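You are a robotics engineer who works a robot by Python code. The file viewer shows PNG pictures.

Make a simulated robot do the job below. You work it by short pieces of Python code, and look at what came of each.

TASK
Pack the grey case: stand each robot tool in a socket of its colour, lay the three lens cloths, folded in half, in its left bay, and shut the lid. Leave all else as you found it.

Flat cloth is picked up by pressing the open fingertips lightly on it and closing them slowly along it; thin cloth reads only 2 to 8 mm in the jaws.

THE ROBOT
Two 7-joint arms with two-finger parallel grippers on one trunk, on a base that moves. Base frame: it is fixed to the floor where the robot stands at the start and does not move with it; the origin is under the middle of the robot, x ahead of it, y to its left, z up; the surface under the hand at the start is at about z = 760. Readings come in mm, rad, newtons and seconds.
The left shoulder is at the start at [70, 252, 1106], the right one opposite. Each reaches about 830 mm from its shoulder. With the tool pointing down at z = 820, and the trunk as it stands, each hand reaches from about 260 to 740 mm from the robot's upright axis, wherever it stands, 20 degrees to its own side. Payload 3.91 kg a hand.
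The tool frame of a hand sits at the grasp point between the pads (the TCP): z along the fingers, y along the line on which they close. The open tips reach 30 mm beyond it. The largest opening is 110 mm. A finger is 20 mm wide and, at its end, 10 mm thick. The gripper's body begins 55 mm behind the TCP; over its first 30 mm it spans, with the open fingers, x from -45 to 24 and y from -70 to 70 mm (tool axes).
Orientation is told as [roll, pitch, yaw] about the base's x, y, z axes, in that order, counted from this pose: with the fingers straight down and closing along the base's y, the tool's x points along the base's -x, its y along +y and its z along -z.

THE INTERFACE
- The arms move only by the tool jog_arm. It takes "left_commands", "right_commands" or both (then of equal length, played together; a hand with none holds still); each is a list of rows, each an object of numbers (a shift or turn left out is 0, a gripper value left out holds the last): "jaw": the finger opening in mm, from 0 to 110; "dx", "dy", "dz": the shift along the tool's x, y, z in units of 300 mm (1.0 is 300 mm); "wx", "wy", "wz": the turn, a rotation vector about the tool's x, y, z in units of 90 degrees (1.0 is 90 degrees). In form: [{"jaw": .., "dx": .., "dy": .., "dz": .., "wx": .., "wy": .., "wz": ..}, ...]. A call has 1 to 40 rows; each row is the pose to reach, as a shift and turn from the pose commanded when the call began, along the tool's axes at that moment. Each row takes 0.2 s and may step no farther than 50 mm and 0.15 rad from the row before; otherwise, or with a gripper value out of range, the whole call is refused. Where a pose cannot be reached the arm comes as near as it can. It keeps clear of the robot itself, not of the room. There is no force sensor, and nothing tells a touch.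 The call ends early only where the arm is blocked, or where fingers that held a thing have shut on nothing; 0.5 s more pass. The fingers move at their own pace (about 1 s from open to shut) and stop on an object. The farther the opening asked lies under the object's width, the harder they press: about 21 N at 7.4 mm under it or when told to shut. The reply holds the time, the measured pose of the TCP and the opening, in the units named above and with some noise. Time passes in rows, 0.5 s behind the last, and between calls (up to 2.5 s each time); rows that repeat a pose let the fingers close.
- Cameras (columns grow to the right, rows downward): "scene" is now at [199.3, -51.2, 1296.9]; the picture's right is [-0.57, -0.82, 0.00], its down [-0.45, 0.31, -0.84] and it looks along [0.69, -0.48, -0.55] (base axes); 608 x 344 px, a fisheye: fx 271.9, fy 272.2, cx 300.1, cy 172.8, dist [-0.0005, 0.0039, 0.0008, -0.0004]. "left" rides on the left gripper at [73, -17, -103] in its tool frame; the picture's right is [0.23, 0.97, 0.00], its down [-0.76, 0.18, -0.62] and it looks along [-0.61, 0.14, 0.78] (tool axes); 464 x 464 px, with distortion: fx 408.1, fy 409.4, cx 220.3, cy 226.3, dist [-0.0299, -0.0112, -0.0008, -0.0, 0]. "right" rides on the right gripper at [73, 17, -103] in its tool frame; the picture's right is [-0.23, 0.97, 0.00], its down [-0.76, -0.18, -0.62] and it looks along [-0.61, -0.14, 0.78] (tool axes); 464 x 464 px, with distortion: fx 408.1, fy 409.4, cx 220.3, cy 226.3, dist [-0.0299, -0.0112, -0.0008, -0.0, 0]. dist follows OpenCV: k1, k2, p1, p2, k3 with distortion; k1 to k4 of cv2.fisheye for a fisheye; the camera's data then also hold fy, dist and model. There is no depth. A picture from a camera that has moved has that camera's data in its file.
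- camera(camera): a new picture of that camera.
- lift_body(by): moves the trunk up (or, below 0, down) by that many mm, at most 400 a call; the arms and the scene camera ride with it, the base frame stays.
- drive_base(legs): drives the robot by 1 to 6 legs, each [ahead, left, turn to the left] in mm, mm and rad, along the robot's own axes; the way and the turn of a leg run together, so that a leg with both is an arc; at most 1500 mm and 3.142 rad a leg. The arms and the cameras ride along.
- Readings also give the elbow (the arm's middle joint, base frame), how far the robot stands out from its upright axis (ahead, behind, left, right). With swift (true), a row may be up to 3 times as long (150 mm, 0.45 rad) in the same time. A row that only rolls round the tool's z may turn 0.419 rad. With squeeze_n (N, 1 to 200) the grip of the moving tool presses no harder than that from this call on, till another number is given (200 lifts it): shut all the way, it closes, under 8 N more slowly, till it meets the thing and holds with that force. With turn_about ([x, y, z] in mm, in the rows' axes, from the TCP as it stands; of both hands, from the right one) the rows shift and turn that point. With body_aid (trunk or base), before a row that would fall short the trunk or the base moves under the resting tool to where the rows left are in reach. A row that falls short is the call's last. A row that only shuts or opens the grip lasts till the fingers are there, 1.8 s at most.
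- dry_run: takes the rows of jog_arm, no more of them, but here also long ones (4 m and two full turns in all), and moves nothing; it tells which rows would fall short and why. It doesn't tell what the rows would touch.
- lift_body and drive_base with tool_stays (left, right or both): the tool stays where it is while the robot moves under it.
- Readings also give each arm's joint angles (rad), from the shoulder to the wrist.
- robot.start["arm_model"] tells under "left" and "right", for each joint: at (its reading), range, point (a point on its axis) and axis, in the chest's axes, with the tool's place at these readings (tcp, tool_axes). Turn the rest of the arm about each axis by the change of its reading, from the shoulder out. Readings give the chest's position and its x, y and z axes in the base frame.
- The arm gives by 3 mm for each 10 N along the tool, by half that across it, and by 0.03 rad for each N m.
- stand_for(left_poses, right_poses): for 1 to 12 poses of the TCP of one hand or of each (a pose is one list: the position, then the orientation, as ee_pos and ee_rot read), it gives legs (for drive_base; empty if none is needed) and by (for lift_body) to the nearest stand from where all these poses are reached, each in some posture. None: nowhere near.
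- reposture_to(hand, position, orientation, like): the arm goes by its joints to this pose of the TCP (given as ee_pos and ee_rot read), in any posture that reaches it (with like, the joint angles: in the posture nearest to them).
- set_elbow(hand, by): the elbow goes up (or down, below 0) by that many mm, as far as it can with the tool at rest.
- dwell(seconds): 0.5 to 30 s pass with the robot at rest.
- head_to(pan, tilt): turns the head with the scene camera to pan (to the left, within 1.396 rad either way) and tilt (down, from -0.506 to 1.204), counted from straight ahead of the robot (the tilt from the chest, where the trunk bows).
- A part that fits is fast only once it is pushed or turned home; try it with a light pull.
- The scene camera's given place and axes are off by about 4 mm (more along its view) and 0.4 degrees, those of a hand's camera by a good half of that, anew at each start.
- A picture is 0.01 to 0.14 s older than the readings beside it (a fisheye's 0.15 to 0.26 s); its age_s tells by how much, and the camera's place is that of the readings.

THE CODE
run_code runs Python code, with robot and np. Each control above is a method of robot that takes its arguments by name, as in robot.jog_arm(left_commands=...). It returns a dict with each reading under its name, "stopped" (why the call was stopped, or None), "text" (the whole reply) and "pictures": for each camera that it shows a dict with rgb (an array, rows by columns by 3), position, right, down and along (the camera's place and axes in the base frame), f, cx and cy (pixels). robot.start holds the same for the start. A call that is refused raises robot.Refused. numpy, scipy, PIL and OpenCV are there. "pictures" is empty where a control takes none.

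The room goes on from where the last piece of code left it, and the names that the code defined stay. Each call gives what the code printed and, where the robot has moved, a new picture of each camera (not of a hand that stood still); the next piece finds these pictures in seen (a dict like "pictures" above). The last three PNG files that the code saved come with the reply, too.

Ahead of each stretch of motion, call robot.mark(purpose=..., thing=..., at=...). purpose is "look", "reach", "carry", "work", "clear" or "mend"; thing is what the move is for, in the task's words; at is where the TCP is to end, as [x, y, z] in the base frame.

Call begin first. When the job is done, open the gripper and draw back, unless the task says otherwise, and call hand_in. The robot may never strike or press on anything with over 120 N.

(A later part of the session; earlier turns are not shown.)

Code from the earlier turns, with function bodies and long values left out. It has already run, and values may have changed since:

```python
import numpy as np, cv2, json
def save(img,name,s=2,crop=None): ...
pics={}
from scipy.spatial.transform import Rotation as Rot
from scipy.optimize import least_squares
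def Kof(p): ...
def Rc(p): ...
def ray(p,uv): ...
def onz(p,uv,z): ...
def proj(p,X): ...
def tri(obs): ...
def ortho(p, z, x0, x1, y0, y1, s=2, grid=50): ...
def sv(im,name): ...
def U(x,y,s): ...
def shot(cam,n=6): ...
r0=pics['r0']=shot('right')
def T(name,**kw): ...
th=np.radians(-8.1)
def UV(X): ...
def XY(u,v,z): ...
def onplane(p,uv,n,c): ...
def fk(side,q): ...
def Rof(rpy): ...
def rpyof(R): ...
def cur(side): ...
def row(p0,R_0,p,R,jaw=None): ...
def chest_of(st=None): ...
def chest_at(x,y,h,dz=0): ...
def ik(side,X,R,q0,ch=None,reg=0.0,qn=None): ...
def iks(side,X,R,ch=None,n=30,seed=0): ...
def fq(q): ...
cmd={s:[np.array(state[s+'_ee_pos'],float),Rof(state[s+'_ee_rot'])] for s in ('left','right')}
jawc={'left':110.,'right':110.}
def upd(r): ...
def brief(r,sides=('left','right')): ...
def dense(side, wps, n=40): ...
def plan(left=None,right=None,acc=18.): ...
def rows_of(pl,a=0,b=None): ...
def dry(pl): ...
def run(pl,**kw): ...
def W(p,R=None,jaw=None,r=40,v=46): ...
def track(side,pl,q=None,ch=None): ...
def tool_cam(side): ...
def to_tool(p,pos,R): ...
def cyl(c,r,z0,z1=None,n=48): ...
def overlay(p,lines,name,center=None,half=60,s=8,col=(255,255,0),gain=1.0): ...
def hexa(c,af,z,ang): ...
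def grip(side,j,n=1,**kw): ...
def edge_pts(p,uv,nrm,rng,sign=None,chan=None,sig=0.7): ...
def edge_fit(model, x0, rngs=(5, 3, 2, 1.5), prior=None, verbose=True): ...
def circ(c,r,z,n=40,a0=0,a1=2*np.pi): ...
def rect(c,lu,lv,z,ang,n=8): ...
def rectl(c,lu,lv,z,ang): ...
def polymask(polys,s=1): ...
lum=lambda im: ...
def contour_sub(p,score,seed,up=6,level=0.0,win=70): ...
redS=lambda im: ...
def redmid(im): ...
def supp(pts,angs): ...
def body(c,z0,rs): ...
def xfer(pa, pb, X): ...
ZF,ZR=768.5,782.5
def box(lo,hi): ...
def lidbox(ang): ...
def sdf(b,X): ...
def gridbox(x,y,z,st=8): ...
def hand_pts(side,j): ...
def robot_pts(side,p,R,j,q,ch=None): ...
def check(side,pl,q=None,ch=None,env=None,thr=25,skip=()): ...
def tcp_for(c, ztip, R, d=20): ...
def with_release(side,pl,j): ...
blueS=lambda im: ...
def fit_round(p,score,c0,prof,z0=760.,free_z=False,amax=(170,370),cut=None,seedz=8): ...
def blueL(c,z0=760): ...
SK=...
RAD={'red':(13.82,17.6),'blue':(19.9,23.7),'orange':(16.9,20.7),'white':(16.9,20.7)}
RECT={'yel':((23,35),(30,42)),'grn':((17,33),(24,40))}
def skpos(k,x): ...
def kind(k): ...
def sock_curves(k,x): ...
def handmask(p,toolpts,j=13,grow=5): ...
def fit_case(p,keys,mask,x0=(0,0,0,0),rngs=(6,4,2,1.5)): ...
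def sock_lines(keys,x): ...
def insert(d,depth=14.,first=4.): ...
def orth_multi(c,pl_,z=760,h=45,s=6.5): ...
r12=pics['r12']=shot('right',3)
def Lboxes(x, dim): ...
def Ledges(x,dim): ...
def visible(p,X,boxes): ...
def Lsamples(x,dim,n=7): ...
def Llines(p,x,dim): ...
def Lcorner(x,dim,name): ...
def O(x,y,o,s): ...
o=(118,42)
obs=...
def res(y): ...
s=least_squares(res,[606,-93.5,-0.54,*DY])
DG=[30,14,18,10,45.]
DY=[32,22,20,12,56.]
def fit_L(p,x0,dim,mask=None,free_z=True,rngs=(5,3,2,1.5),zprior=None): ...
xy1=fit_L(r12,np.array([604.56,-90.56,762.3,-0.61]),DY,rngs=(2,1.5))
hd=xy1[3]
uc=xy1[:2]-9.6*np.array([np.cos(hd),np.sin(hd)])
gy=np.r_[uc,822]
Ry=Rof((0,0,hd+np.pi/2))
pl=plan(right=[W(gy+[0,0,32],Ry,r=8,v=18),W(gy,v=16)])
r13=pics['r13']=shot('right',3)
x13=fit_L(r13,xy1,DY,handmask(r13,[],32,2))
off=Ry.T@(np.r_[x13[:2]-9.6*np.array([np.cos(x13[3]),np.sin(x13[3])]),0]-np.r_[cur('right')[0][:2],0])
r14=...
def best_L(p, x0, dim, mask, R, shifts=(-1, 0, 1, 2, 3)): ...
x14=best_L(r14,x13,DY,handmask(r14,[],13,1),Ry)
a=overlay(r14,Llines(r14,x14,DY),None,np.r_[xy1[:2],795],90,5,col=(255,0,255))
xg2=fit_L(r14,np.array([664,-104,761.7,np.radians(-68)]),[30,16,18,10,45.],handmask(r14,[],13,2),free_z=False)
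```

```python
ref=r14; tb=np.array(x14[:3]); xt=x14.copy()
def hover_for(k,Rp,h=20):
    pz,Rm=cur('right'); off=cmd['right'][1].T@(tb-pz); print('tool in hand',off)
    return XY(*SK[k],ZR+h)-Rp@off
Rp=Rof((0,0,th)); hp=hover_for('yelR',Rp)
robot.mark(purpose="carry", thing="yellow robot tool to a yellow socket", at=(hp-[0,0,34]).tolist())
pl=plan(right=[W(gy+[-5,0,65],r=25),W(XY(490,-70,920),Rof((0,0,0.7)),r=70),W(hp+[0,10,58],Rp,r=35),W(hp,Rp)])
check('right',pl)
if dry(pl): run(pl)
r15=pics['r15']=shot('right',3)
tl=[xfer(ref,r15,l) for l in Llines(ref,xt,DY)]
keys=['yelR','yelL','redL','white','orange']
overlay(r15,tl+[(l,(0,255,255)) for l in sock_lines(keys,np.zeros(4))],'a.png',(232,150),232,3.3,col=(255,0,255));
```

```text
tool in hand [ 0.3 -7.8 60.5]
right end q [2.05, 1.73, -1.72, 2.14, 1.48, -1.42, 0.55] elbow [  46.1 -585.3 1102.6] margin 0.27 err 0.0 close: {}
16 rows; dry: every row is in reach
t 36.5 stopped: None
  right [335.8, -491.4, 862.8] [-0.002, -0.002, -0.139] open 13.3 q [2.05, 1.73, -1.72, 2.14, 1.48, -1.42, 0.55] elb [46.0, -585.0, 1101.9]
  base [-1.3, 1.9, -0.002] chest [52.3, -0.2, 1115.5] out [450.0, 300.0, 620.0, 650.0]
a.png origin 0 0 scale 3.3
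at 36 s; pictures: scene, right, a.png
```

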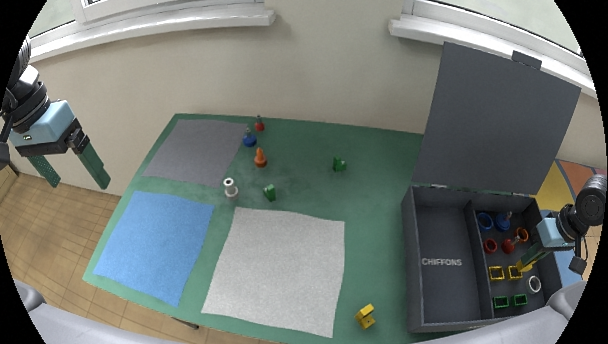

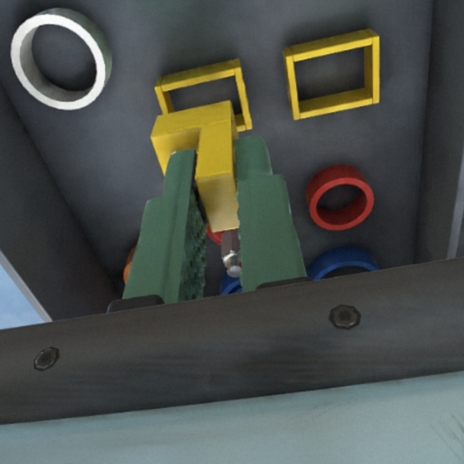

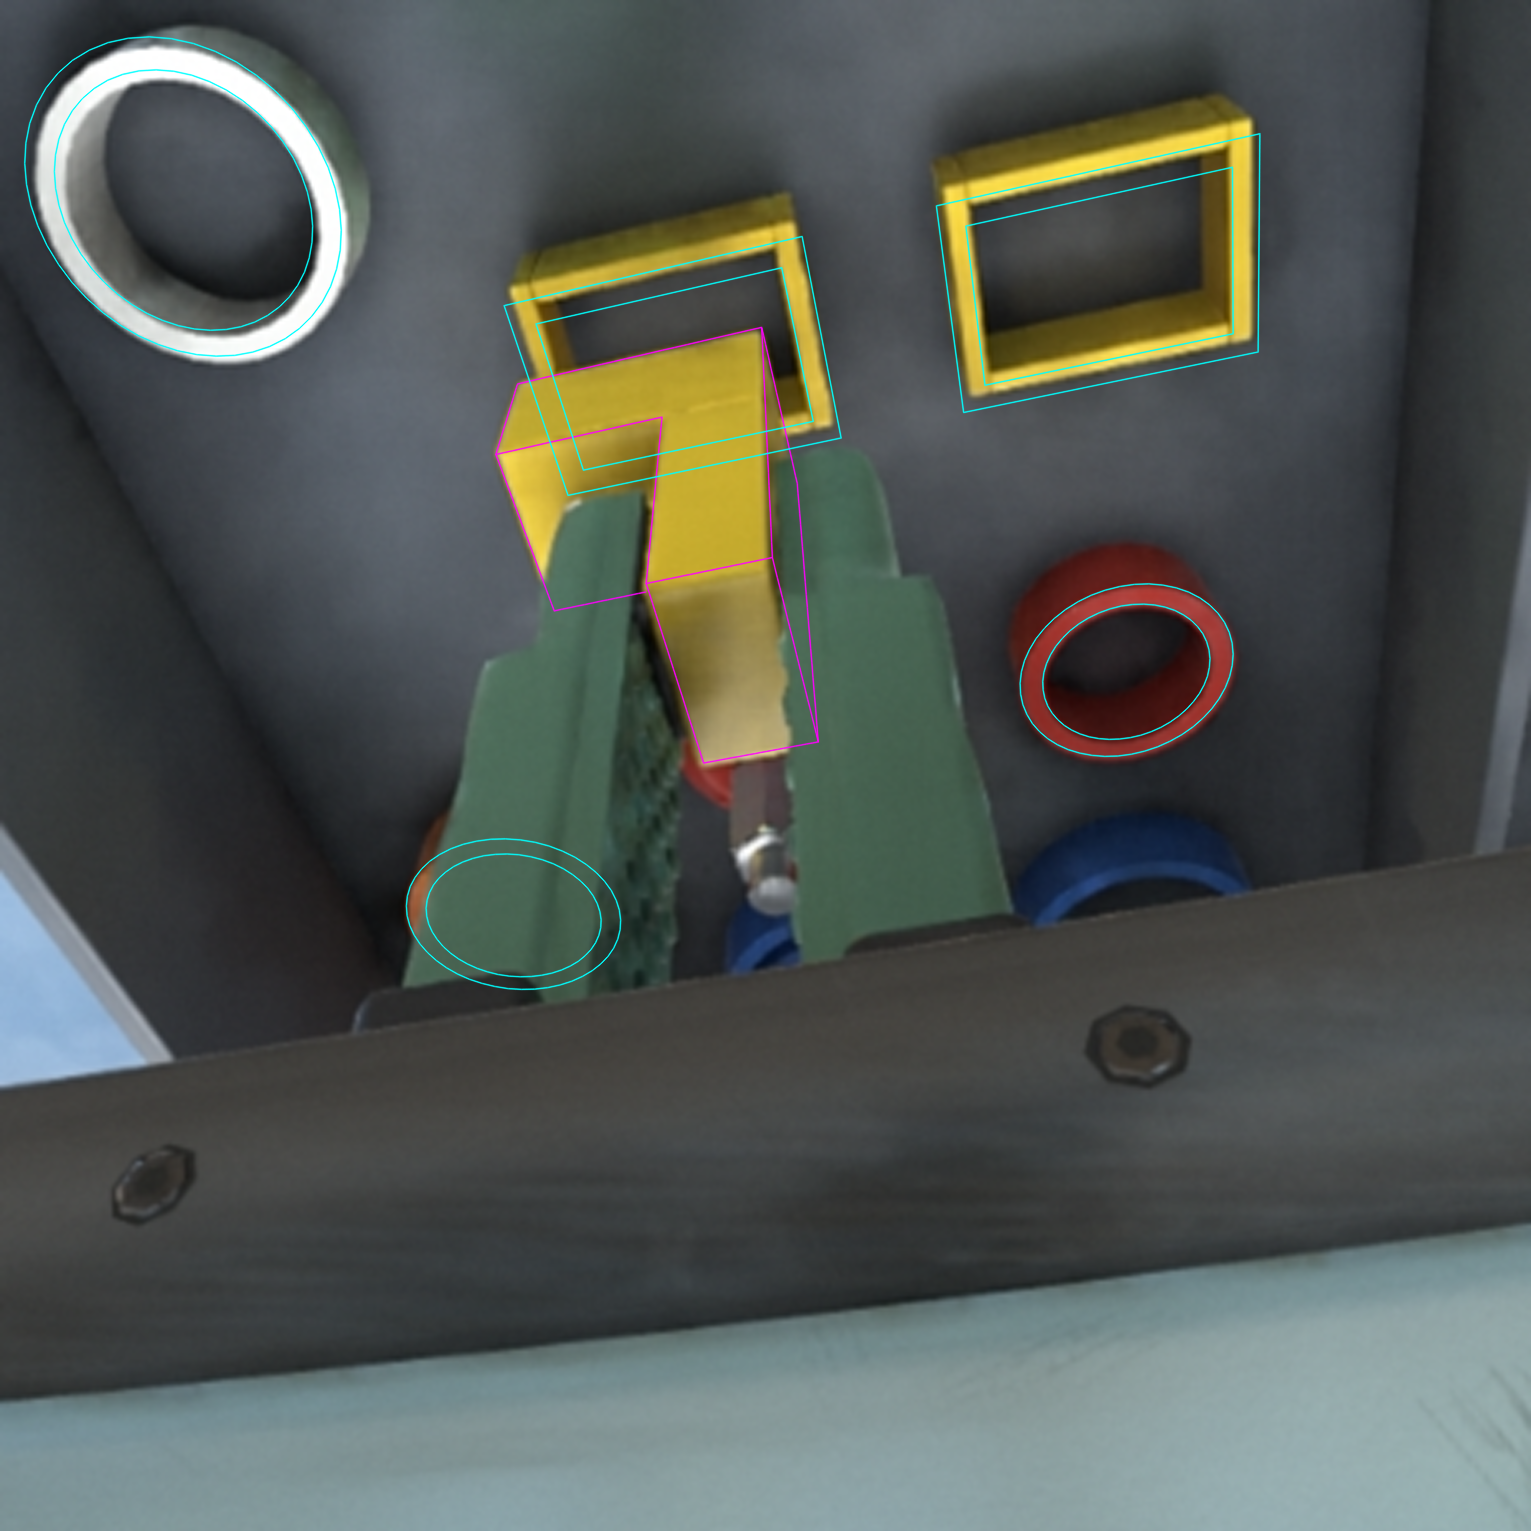

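```python
SK['yelL']=(399,-386.7); SK['yelR']=(399,-446.8); SK['white']=(365,-504); RECT['yel']=((23.6,33.6),(30.4,40.4))
mask=handmask(r15,[np.vstack([xfer(ref,r15,l) for l in Ledges(xt,DY)])],grow=3)
def setlay(y):
    SK['yelL']=(y[0],-386.7); SK['yelR']=(y[0],-446.8); SK['white']=(y[1],y[2]); RECT['yel']=((y[3],y[4]),(y[5],y[6])); RAD['white']=(y[7],y[8])
m0=polymask([[(370,100),(464,100),(464,464),(370,464)]])
def model(z):
    setlay(z[8:]); o=[]
    for p_,xx,ks,mk in ((r15,z[:4],['yelR','yelL','redL','white'],mask),(r0,z[4:8],['yelR','yelL','redL','redR','white','blueL','blueR','orange'],m0)):
        for k in ks:
            (a,ta),(b,tb_)=sock_curves(k,xx); o+=[(p_,a,ta,mk,-1,lum),(p_,b,tb_,mk,1,lum)]
    return o
z=edge_fit(model,[0,0,0,0,2,0.5,0,0,399,365,-504,23.6,33.6,30.4,40.4,16.9,20.7],rngs=(3,2,1.5,1.5)); setlay(z[8:]); print(np.round(z,3).tolist())
x_r0=z[4:8]
overlay(r15,[(l,(0,255,255)) for l in sock_lines(keys,z[:4])],'a.png',(232,130),232,3.3);
# green sockets in the far picture
for k in ('grnL','grnR'): print(k,skpos(k,x_r0))
overlay(r0,[(l,(255,0,255)) for l in sock_lines(list(SK),x_r0)],'b.png',(160,80),100,7);
```

```text
n 869 med res 0.18
[0.793, 0.083, -0.22, -0.001, 2.551, 1.744, -0.249, 0.0, 398.622, 364.526, -504.7, 24.149, 34.0, 30.038, 40.035, 16.725, 20.58]
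a.png origin 0 0 scale 3.3
grnL [ 278.7 -428.2  782.3]
grnR [ 270.3 -487.7  782.3]
b.png origin 60 0 scale 7
at 36 s; pictures: a.png, b.png
```

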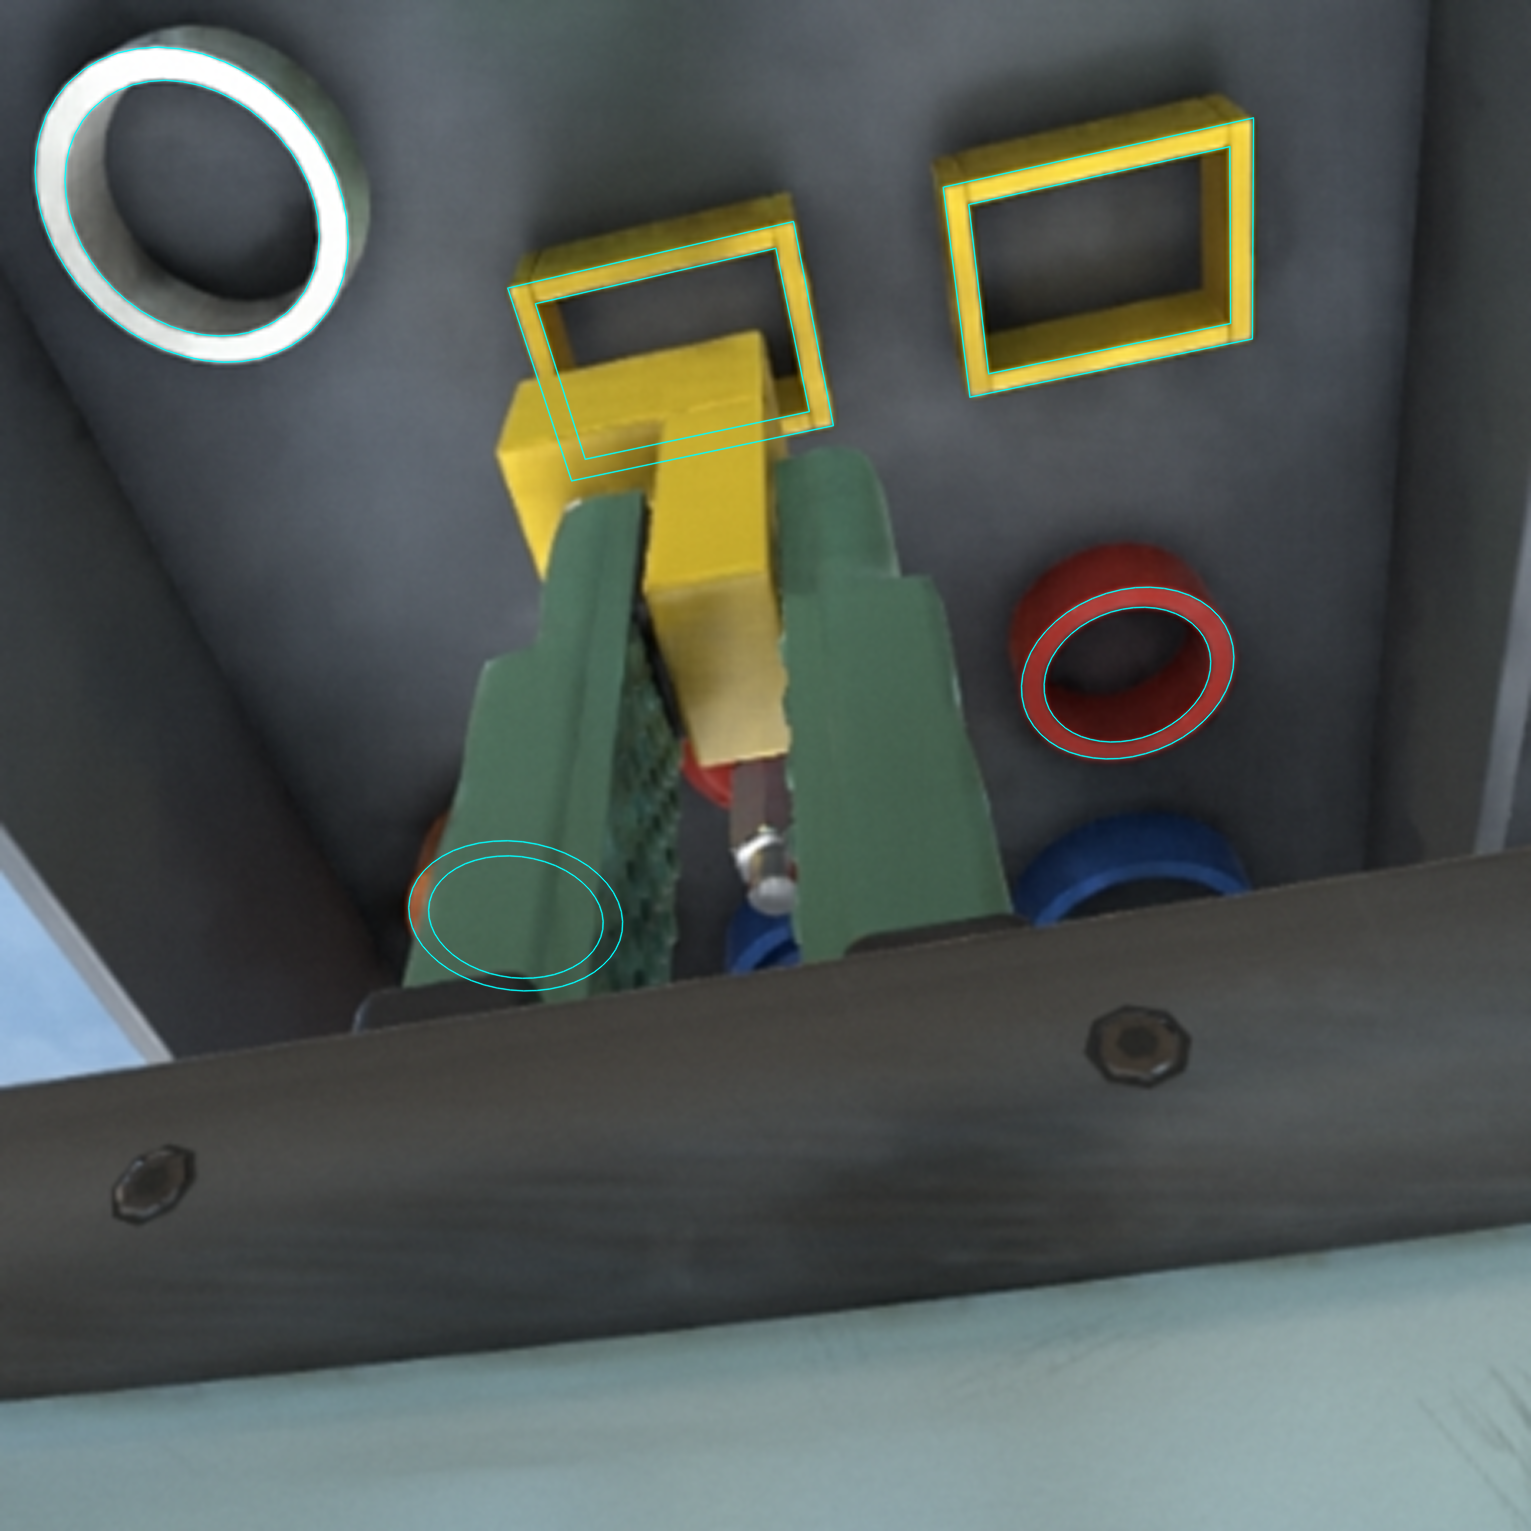

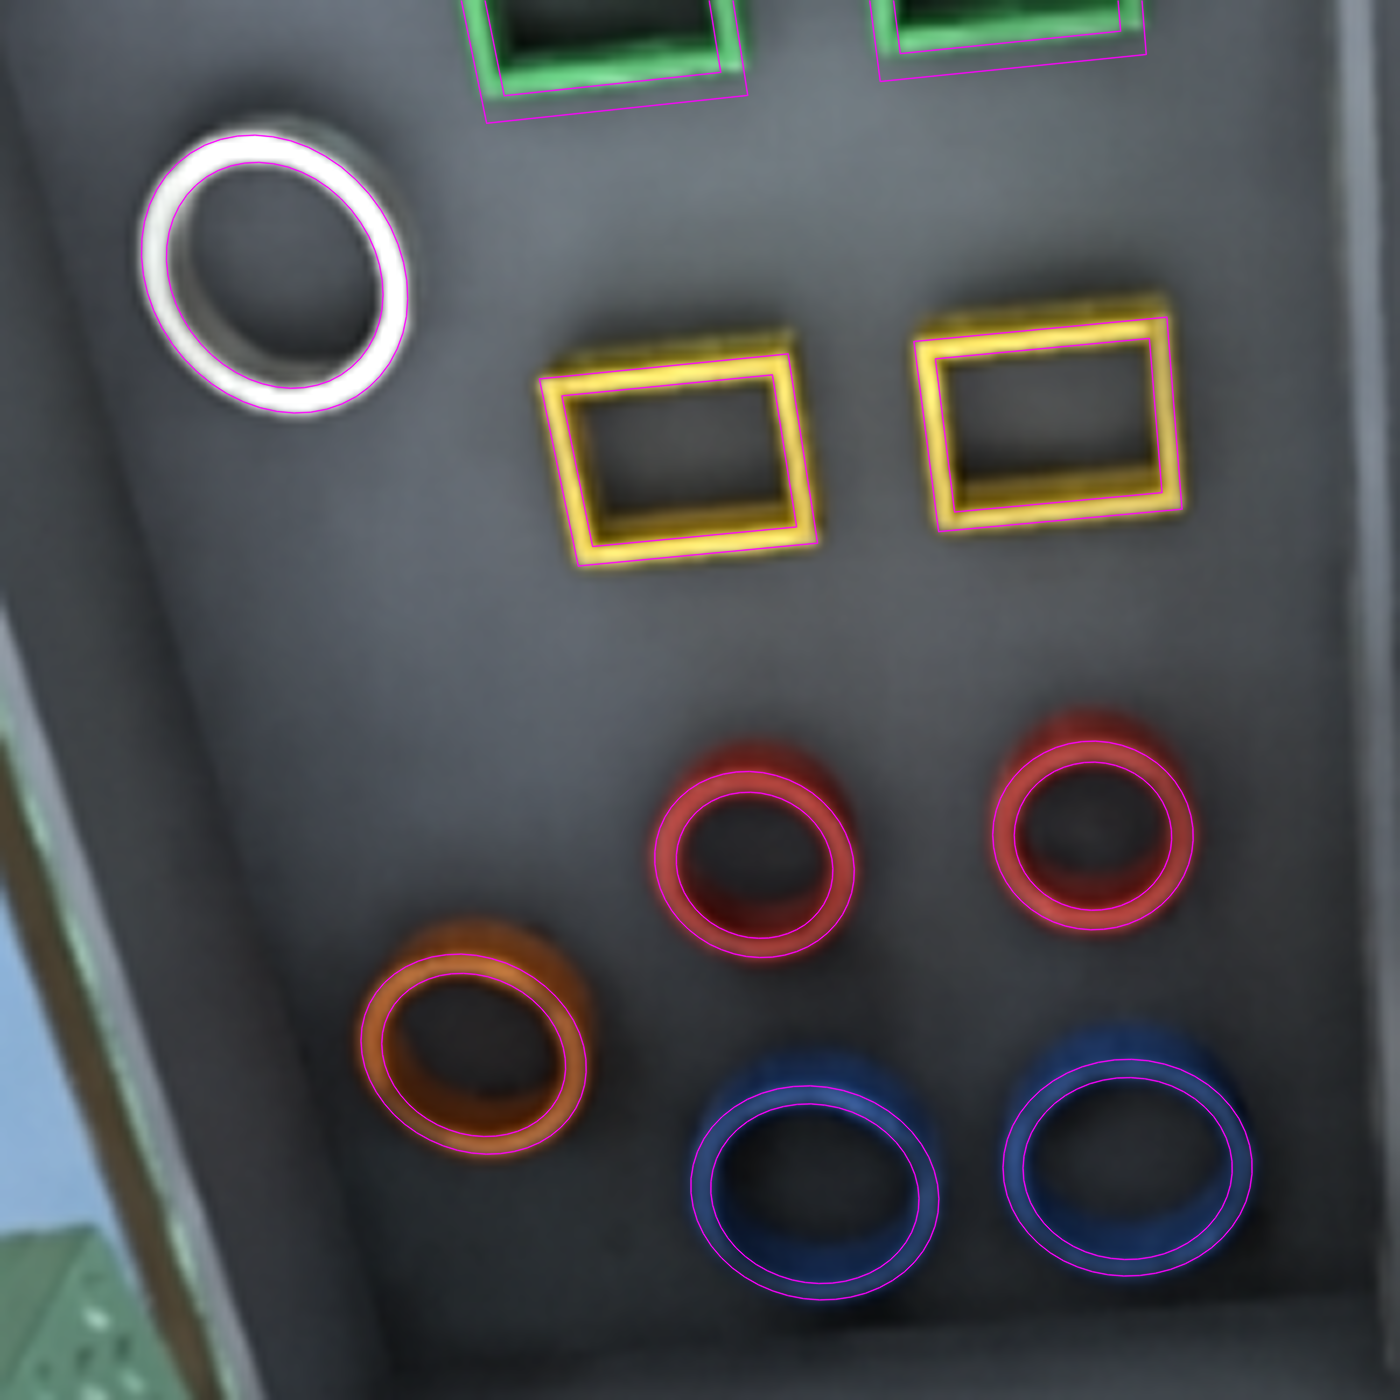

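```python
SK['grnL']=(330.5,-386.7); SK['grnR']=(330.5,-446.8); RECT['grn']=((18,34),(24,40))
xc=z[:4]
def L_now(p):
    c=xfer(ref,p,xt[:3]); e=xfer(ref,p,xt[:3]+np.array([np.cos(xt[3]),np.sin(xt[3]),0])*10)-c
    return c,np.arctan2(e[1],e[0])
c,hn=L_now(r15); d=skpos('yelR',xc)-c; dyaw=(th+xc[3]-np.pi/2-hn+np.pi/2)%np.pi-np.pi/2; print(c,d,round(dyaw,3))
def insert2(d,dyaw=0.,c=None,depth=14.,first=4.):
    Rn=Rot.from_euler('z',dyaw).as_matrix()@cmd['right'][1]
    ex=np.zeros(3)
    if c is not None:
        o_=c-cur('right')[0]; ex=o_-Rot.from_euler('z',dyaw).as_matrix()@o_
    p0=cmd['right'][0]+[d[0],d[1],0]+ex; z0=cur('right')[0][2]-cmd['right'][0][2]
    run(plan(right=[W(p0+[0,0,min(-1,d[2]+8)],Rn,r=3,v=12),W(p0+[0,0,d[2]-first],v=7)]))
    lag=cur('right')[0][2]-cmd['right'][0][2]-z0; print('held up by',round(lag,1))
    if first>=depth-1: return lag<2.5
    if lag>1.8: return False
    run(plan(right=[W(p0+[0,0,d[2]-depth],v=7)]))
    lag=cur('right')[0][2]-cmd['right'][0][2]-z0; print('held up by',round(lag,1)); return lag<2.5
ok=insert2(d,dyaw,c)
r16=pics['r16']=shot('right',3)
overlay(r16,[xfer(ref,r16,l) for l in Llines(ref,xt,DY)],'a.png',(210,150),100,5,col=(255,0,255));
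```

```text
[ 333.8 -500.4  802.5] [ -1.3   2.  -20.2] -0.008
t 37.7 stopped: None
  right [334.9, -489.2, 838.6] [-0.002, -0.002, -0.147] open 13.3 q [2.0, 1.72, -1.75, 2.13, 1.44, -1.34, 0.57] elb [51.3, -586.0, 1101.9]
  base [-1.3, 1.9, -0.002] chest [52.5, -0.1, 1115.5] out [450.0, 300.0, 620.0, 650.0]
held up by 0.0
t 38.3 stopped: None
  right [335.0, -489.2, 828.8] [-0.002, -0.002, -0.147] open 13.3 q [1.99, 1.71, -1.77, 2.12, 1.42, -1.31, 0.58] elb [54.0, -585.9, 1101.1]
  base [-1.3, 1.9, -0.002] chest [52.5, -0.1, 1115.5] out [450.0, 300.0, 620.0, 650.0]
held up by 0.2
a.png origin 110 50 scale 5
at 38 s; pictures: scene, right, a.png
```

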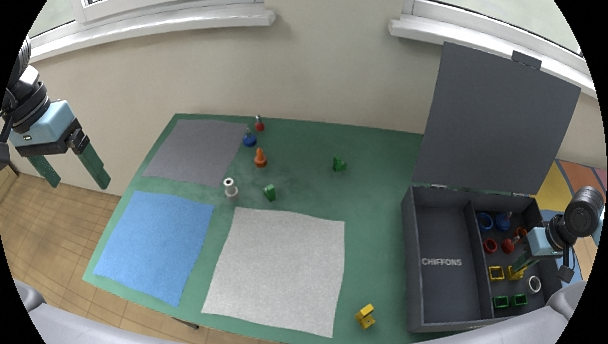

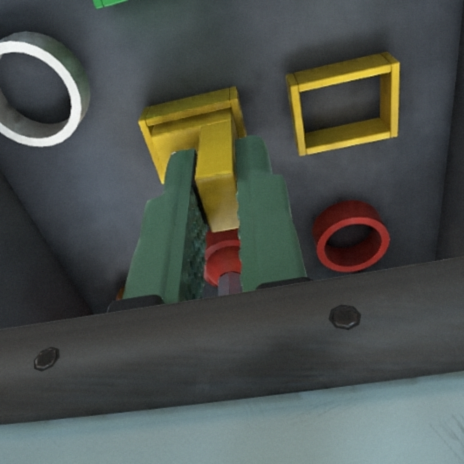

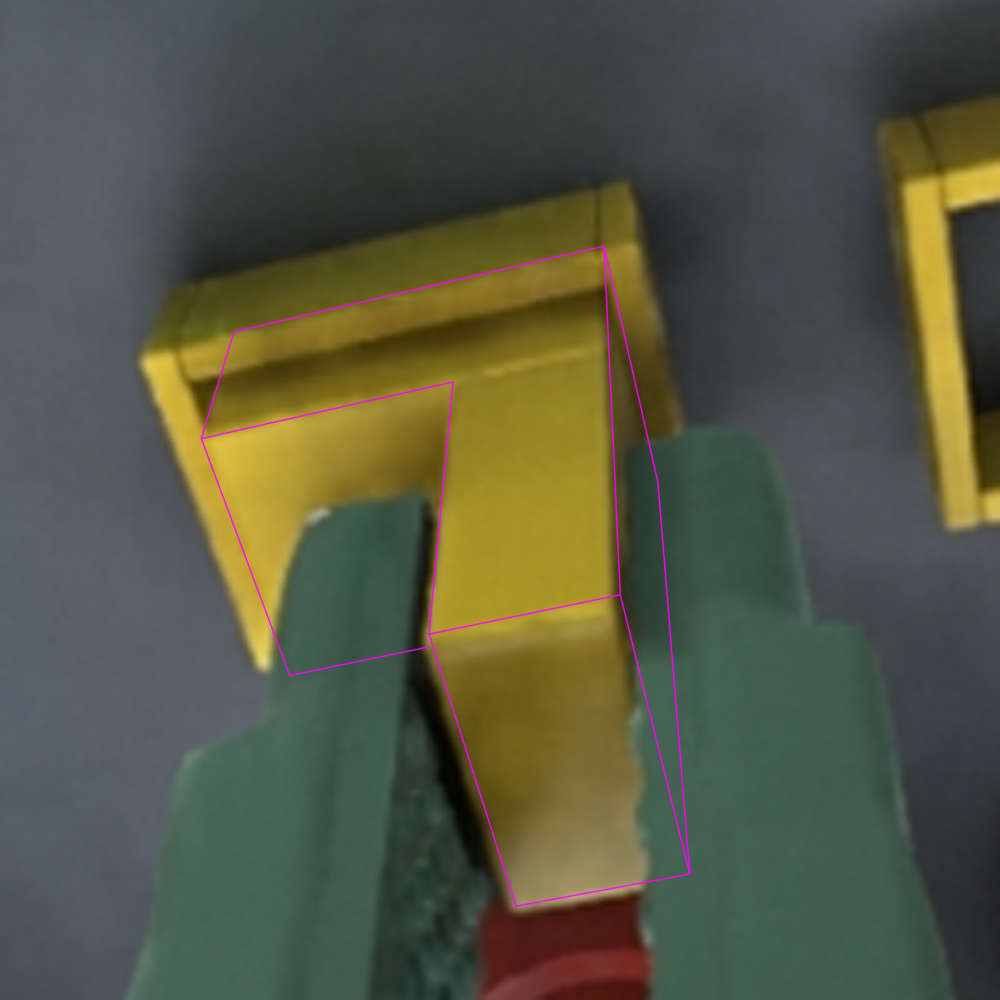

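```python
p=cmd['right'][0].copy()
gy=np.array([299,-117,822.])
jawc['right']=30
for yw in (-58,122):
    Ry=Rof((0,0,np.radians(yw)))
    pl=plan(right=[W(p+[0,0,72],r=35),W([345,-300,900],Rof((0,0,np.radians(yw*0.55))),jaw=32,r=80),W([310,-125,895],Ry,r=30),W(gy+[3,3,48],Ry),W(gy,Ry)])
    check('right',pl); dry(pl)
```

```text
right end q [1.9, 0.61, -1.77, 2.42, 1.24, -1.48, 2.86] elbow [ 354.  -418.5 1048.2] margin 0.02 err 0.0 close: {}
14 rows; dry: every row is in reach
right end q [1.92, 0.61, -1.79, 2.42, 1.25, -1.47, -0.28] elbow [ 355.  -418.  1051.8] margin 0.02 err 0.0 close: {}
22 rows; dry: every row is in reach
at 38 s; pictures: scene
```

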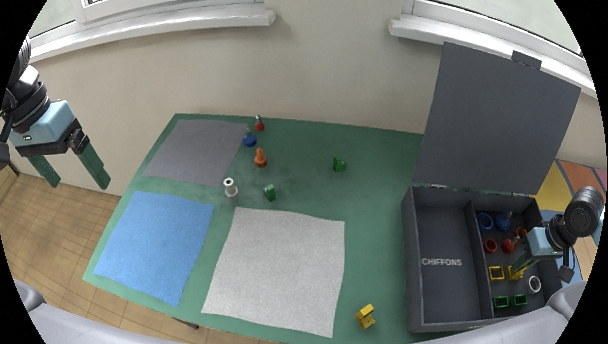

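```python
robot.mark(purpose="clear", thing="yellow robot tool", at=p.tolist())
grip('right',30)
robot.mark(purpose="reach", thing="near yellow robot tool", at=gy.tolist())
Ry=Rof((0,0,np.radians(-58)))
pl=plan(right=[W(p+[0,0,72],r=35),W([350,-300,900],Rof((0,0,np.radians(-35))),jaw=32,r=80),W([315,-128,892],Ry,r=30),W(gy+[3,2,48],Ry)])
check('right',pl)
if dry(pl): run(pl)
r17=pics['r17']=shot('right',3)
hd=np.radians(212); x0=np.array([299+10*np.cos(hd),-117+10*np.sin(hd),760,hd])
overlay(r17,Llines(r17,x0,DY),'a.png',np.r_[x0[:2],785],80,7,col=(255,0,255));
```

```text
t 38.9 stopped: None
  right [335.0, -489.2, 828.8] [-0.002, -0.002, -0.147] open 30.4 q [1.99, 1.71, -1.77, 2.12, 1.42, -1.31, 0.58] elb [54.0, -585.9, 1101.1]
  base [-1.3, 1.9, -0.002] chest [52.4, -0.1, 1115.5] out [450.0, 300.0, 620.0, 650.0]
right end q [2.0, 0.61, -1.67, 2.45, 1.41, -1.53, 2.86] elbow [ 358.7 -417.9 1077.8] margin 0.04 err 0.0 close: {}
13 rows; dry: every row is in reach
t 42.0 stopped: None
  right [301.8, -114.9, 870.1] [0.002, -0.004, -1.007] open 30.4 q [2.03, 0.6, -1.71, 2.45, 1.41, -1.5, 2.87] elb [360.1, -417.0, 1087.0]
  base [-1.3, 1.9, -0.002] chest [52.2, 0.0, 1116.5] out [450.0, 300.0, 620.0, 480.0]
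a.png origin 115 30 scale 7
at 42 s; pictures: scene, right, a.png
```

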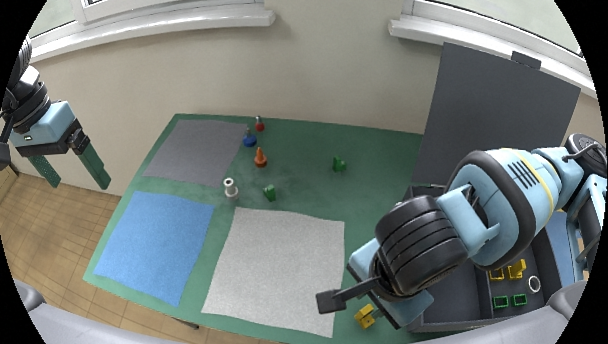

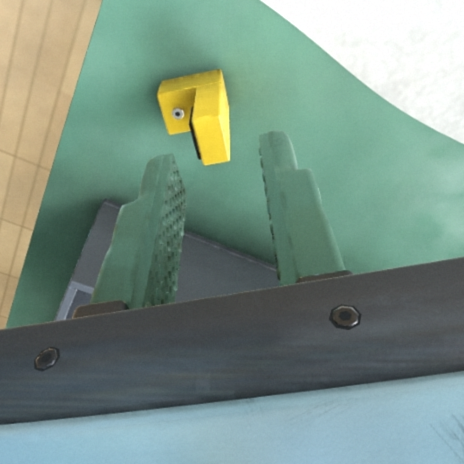

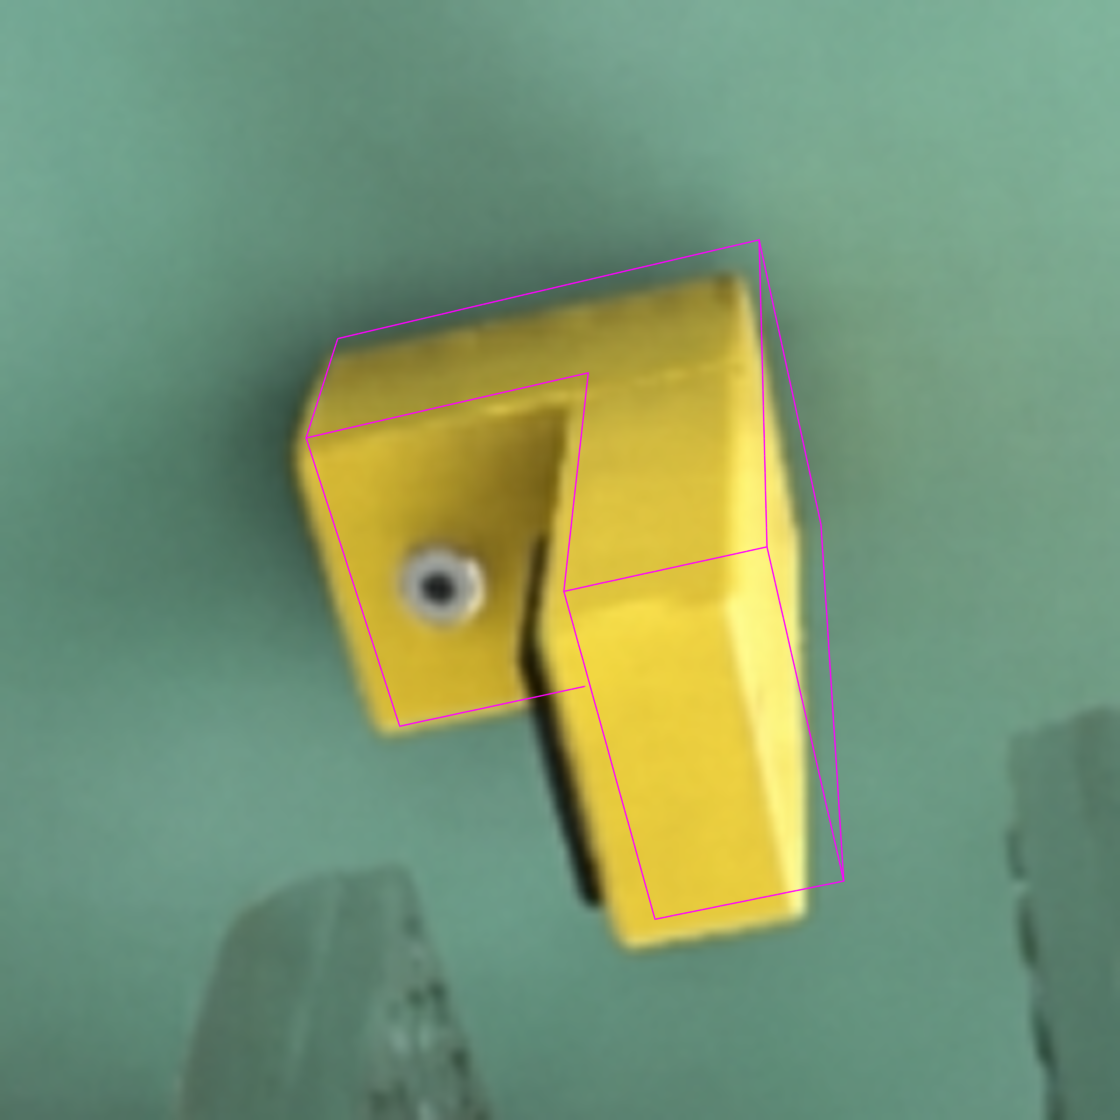

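```python
def corner_fit(p,obs,o,s_,x0,dim,free_dim=False):
    def res(y):
        dm=y[4:] if free_dim else dim
        r_=[proj(p,Lcorner(y[:4],dm,k))-O(*v,o,s_) for k,v in obs.items()]
        if free_dim: r_.append([(y[2]-x0[2])*5])
        return np.concatenate(r_)
    s=least_squares(res,list(x0)+(list(dim) if free_dim else [])); print(np.round(s.x,3).tolist(),np.round(s.fun,1)); return s.x
x1=corner_fit(r17,{'b-':(330,358),'a-':(745,270),'c-':(291,452),'c+':(381,738),'e-':(539,636),'f-':(728,597),'f+':(808,919),'e+':(624,952)},(115,30),7,x0,DY)
x1=fit_L(r17,x1,DY,rngs=(2,1.5,1))
overlay(r17,Llines(r17,x1,DY),'a.png',np.r_[x0[:2],785],80,7,col=(255,0,255));
print({k:np.round(v,4).tolist() for k,v in to_tool(r17,*cur('right')).items() if k in('position','along','right')})
print(UV(onz(r17,(104,202),757)))
```

```text
[289.78, -125.685, 758.129, 3.664] [-1.1  0.4 -0.6  1.3 -0.2  1.2 -1.2  1.   0.6 -1.3  2.2 -1.  -0.  -0.3 -0.3 -0.6]
n 62 med res 0.28
L fit [289.841, -124.763, 759.05, 3.651]
a.png origin 115 30 scale 7
{'position': [74.0073, 15.5491, -102.766], 'right': [-0.2262, 0.9741, -0.0], 'along': [-0.6068, -0.1407, 0.7824]}
[ 282.2 -174.5  757. ]
at 42 s; pictures: a.png
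```

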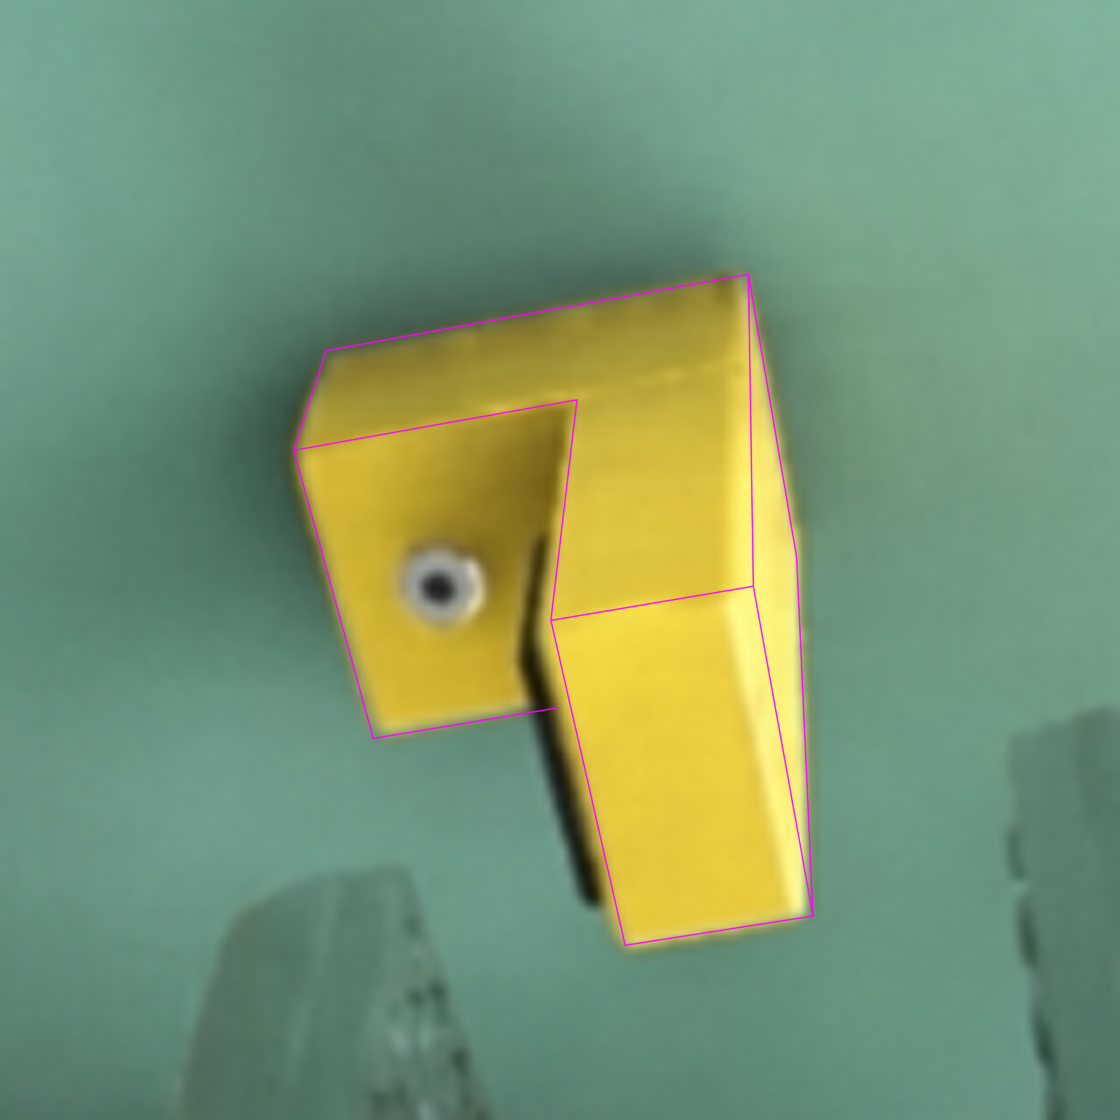

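```python
def pick_L(x1,dim,zt=30):
    global ref,tb,xt
    hd=x1[3]; ofs=dim[0]/2-dim[3]/2-0.6; uc=x1[:2]-ofs*np.array([np.cos(hd),np.sin(hd)])
    yw0=rpyof(cmd['right'][1])[2]; yw=yw0+((hd+np.pi/2-yw0+np.pi/2)%np.pi-np.pi/2)
    gy=np.r_[uc,x1[2]+zt+30]; Ry=Rof((0,0,yw))
    pl=plan(right=[W(gy+[0,0,dim[4]-zt+6],Ry,r=8,v=18),W(gy,v=16)]); check('right',pl); run(pl)
    pa=shot('right',3); xa=fit_L(pa,x1,dim,handmask(pa,[],jawc['right'],2))
    a=overlay(pa,Llines(pa,xa,dim),None,np.r_[x1[:2],795],90,5,col=(255,0,255))
    off=Ry.T@(np.r_[xa[:2]-ofs*np.array([np.cos(xa[3]),np.sin(xa[3])]),0]-np.r_[cur('right')[0][:2],0]); print('upright in hand',off)
    if np.abs(off).max()<3.5:
        grip('right',0,squeeze_n=20)
        pb=shot('right',3); xa[2]=0.5*(xa[2]+x1[2])
        xb=best_L(pb,xa,dim,handmask(pb,[],13,1),Ry,shifts=-off[1]+np.array([-1,0,0.7,1.4,2.2]))
        a=np.hstack([a,overlay(pb,Llines(pb,xb,dim),None,np.r_[x1[:2],795],90,5,col=(255,0,255))])
        ref=pb; tb=np.array(xb[:3]); xt=xb.copy()
    sv(a,'a.png'); return gy,Ry
gy,Ry=pick_L(x1,DY)
```

```text
right end q [1.92, 0.62, -1.81, 2.43, 1.23, -1.46, 2.91] elbow [ 353.6 -420.4 1054.3] margin 0.06 err 0.0 close: {}
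t 43.1 stopped: None
  right [297.5, -120.6, 818.9] [0.002, -0.004, -1.061] open 30.4 q [1.91, 0.62, -1.8, 2.43, 1.23, -1.47, 2.91] elb [353.0, -421.0, 1050.9]
  base [-1.3, 1.9, -0.002] chest [52.2, 0.0, 1116.5] out [450.0, 300.0, 620.0, 490.0]
n 60 med res 0.37
L fit [289.124, -124.951, 758.362, 3.671]
upright in hand [ 0.5 -0.   0. ]
t 43.9 stopped: None
  right [297.5, -120.5, 819.0] [0.002, -0.004, -1.061] open 13.3 q [1.91, 0.62, -1.8, 2.43, 1.23, -1.47, 2.91] elb [353.0, -421.0, 1050.9]
  base [-1.3, 1.9, -0.002] chest [52.1, 0.0, 1116.5] out [450.0, 300.0, 620.0, 490.0]
best 225 [288.193, -126.007, 758.706, 3.649]
at 44 s; pictures: scene, right, a.png
```

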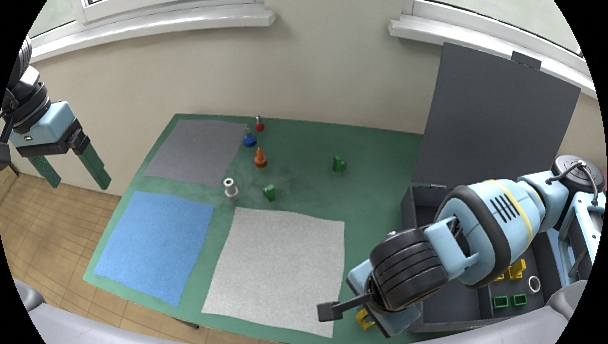

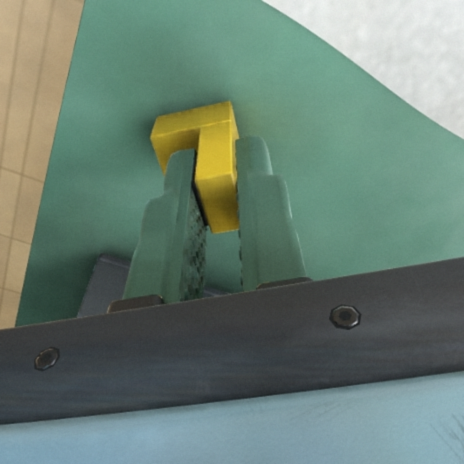

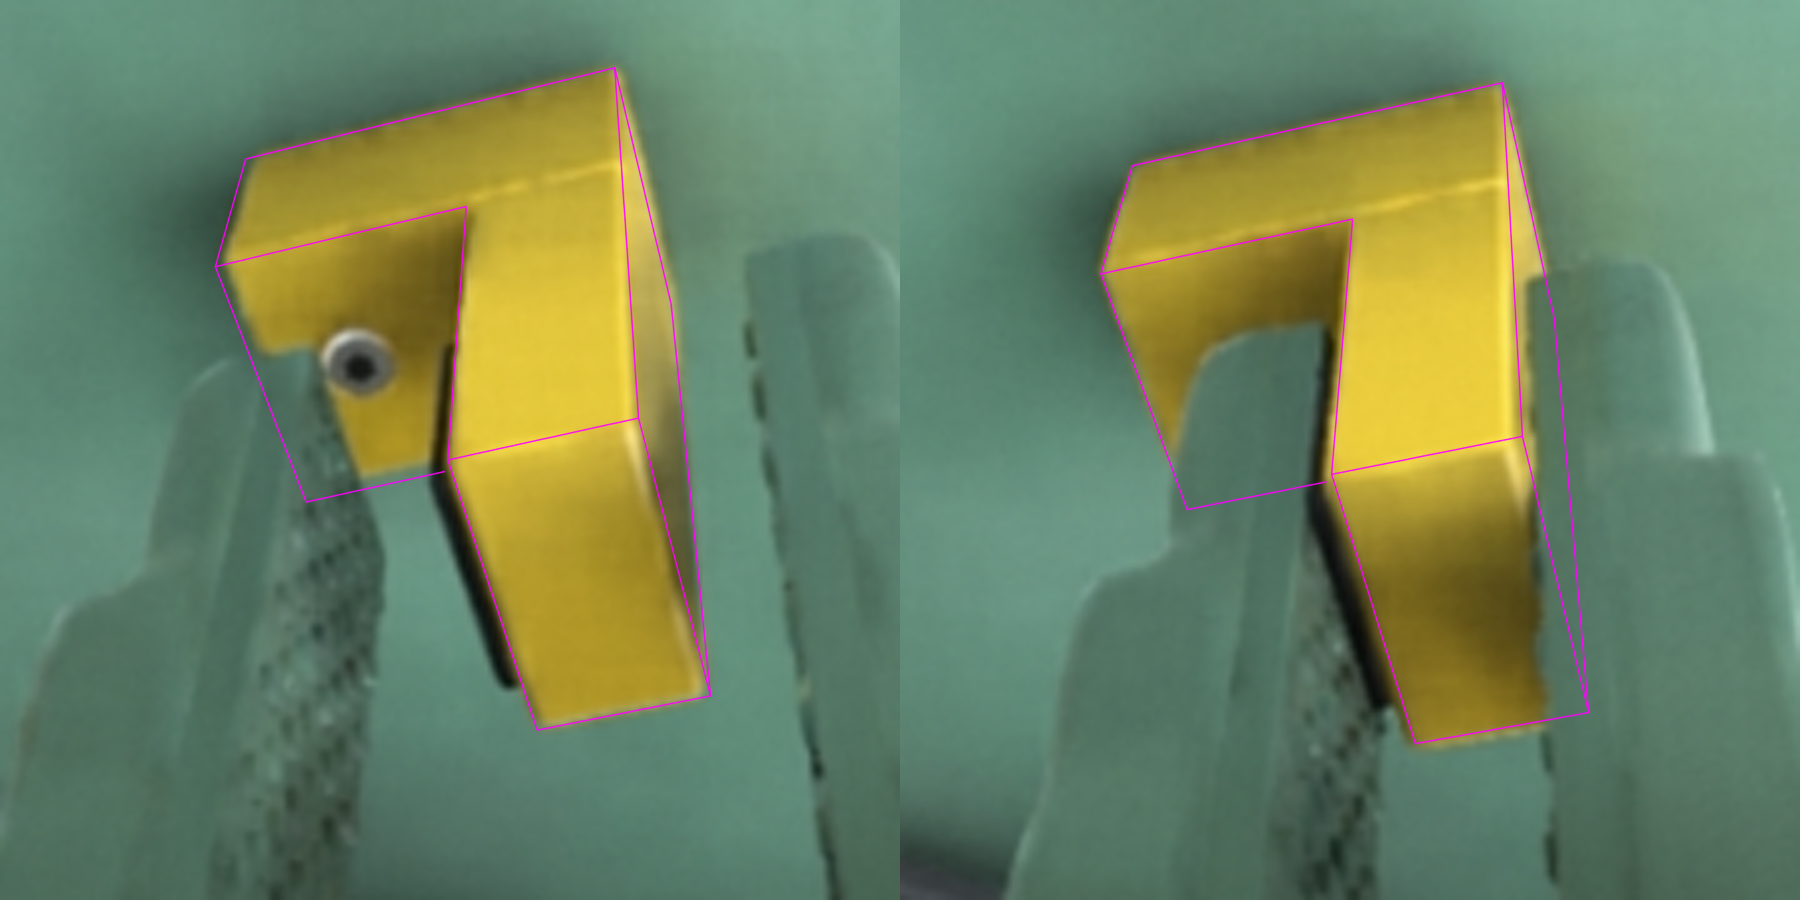

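```python
Rp=Rof((0,0,th-0.005)); hp=hover_for('yelL',Rp)
robot.mark(purpose="carry", thing="yellow robot tool to a yellow socket", at=(hp-[0,0,34]).tolist())
pl=plan(right=[W(gy+[0,0,40],r=15),W([325,-128,918],Rof((0,0,-0.9)),r=35),W(hp+[0,8,56],Rp,r=35),W(hp,Rp)])
check('right',pl)
if dry(pl): run(pl)
def look_L(key,keys,dim,x0=(0,0,0,0),extra=[]):
    p_=shot('right',3)
    mask=handmask(p_,[np.vstack([xfer(ref,p_,l) for l in Ledges(xt,dim)])]+extra,grow=3)
    xc=fit_case(p_,keys,mask,x0)
    c,hn=L_now(p_); d=skpos(key,xc)-c; dyaw=(th+xc[3]-np.pi/2-hn+np.pi/2)%np.pi-np.pi/2; print('tool',c,'shift',d,round(dyaw,3))
    overlay(p_,[xfer(ref,p_,l) for l in Llines(ref,xt,dim)]+[(l,(0,255,255)) for l in sock_lines(keys,xc)],'a.png',(232,130),200,3.6,col=(255,0,255))
    return p_,xc,c,d,dyaw
r18,xc,c,d,dyaw=look_L('yelL',['yelL','yelR','redL'],DY,extra=[np.vstack(Ledges(np.r_[XY(*SK['yelR'],ZF),th-np.pi/2],DY))])
```

```text
tool in hand [ -0.3 -10.8  60.3]
right end q [2.05, 1.63, -1.73, 2.26, 1.45, -1.42, 0.79] elbow [  80.6 -586.  1101.6] margin 0.02 err 0.0 close: {}
12 rows; dry: every row is in reach
t 46.8 stopped: None
  right [341.5, -428.8, 862.8] [-0.004, -0.004, -0.147] open 13.3 q [1.96, 1.62, -1.65, 2.26, 1.44, -1.41, 0.79] elb [81.1, -586.0, 1103.9]
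  base [-1.3, 1.9, -0.002] chest [51.9, 0.0, 1117.9] out [450.0, 300.0, 620.0, 650.0]
n 50 med res 0.14
case [1.191, -0.192, -0.312, -0.003]
tool [ 339.8 -438.4  802.3] shift [  1.8  -0.6 -20.1] 0.006
a.png origin 32 0 scale 3.6
at 47 s; pictures: scene, right, a.png
```

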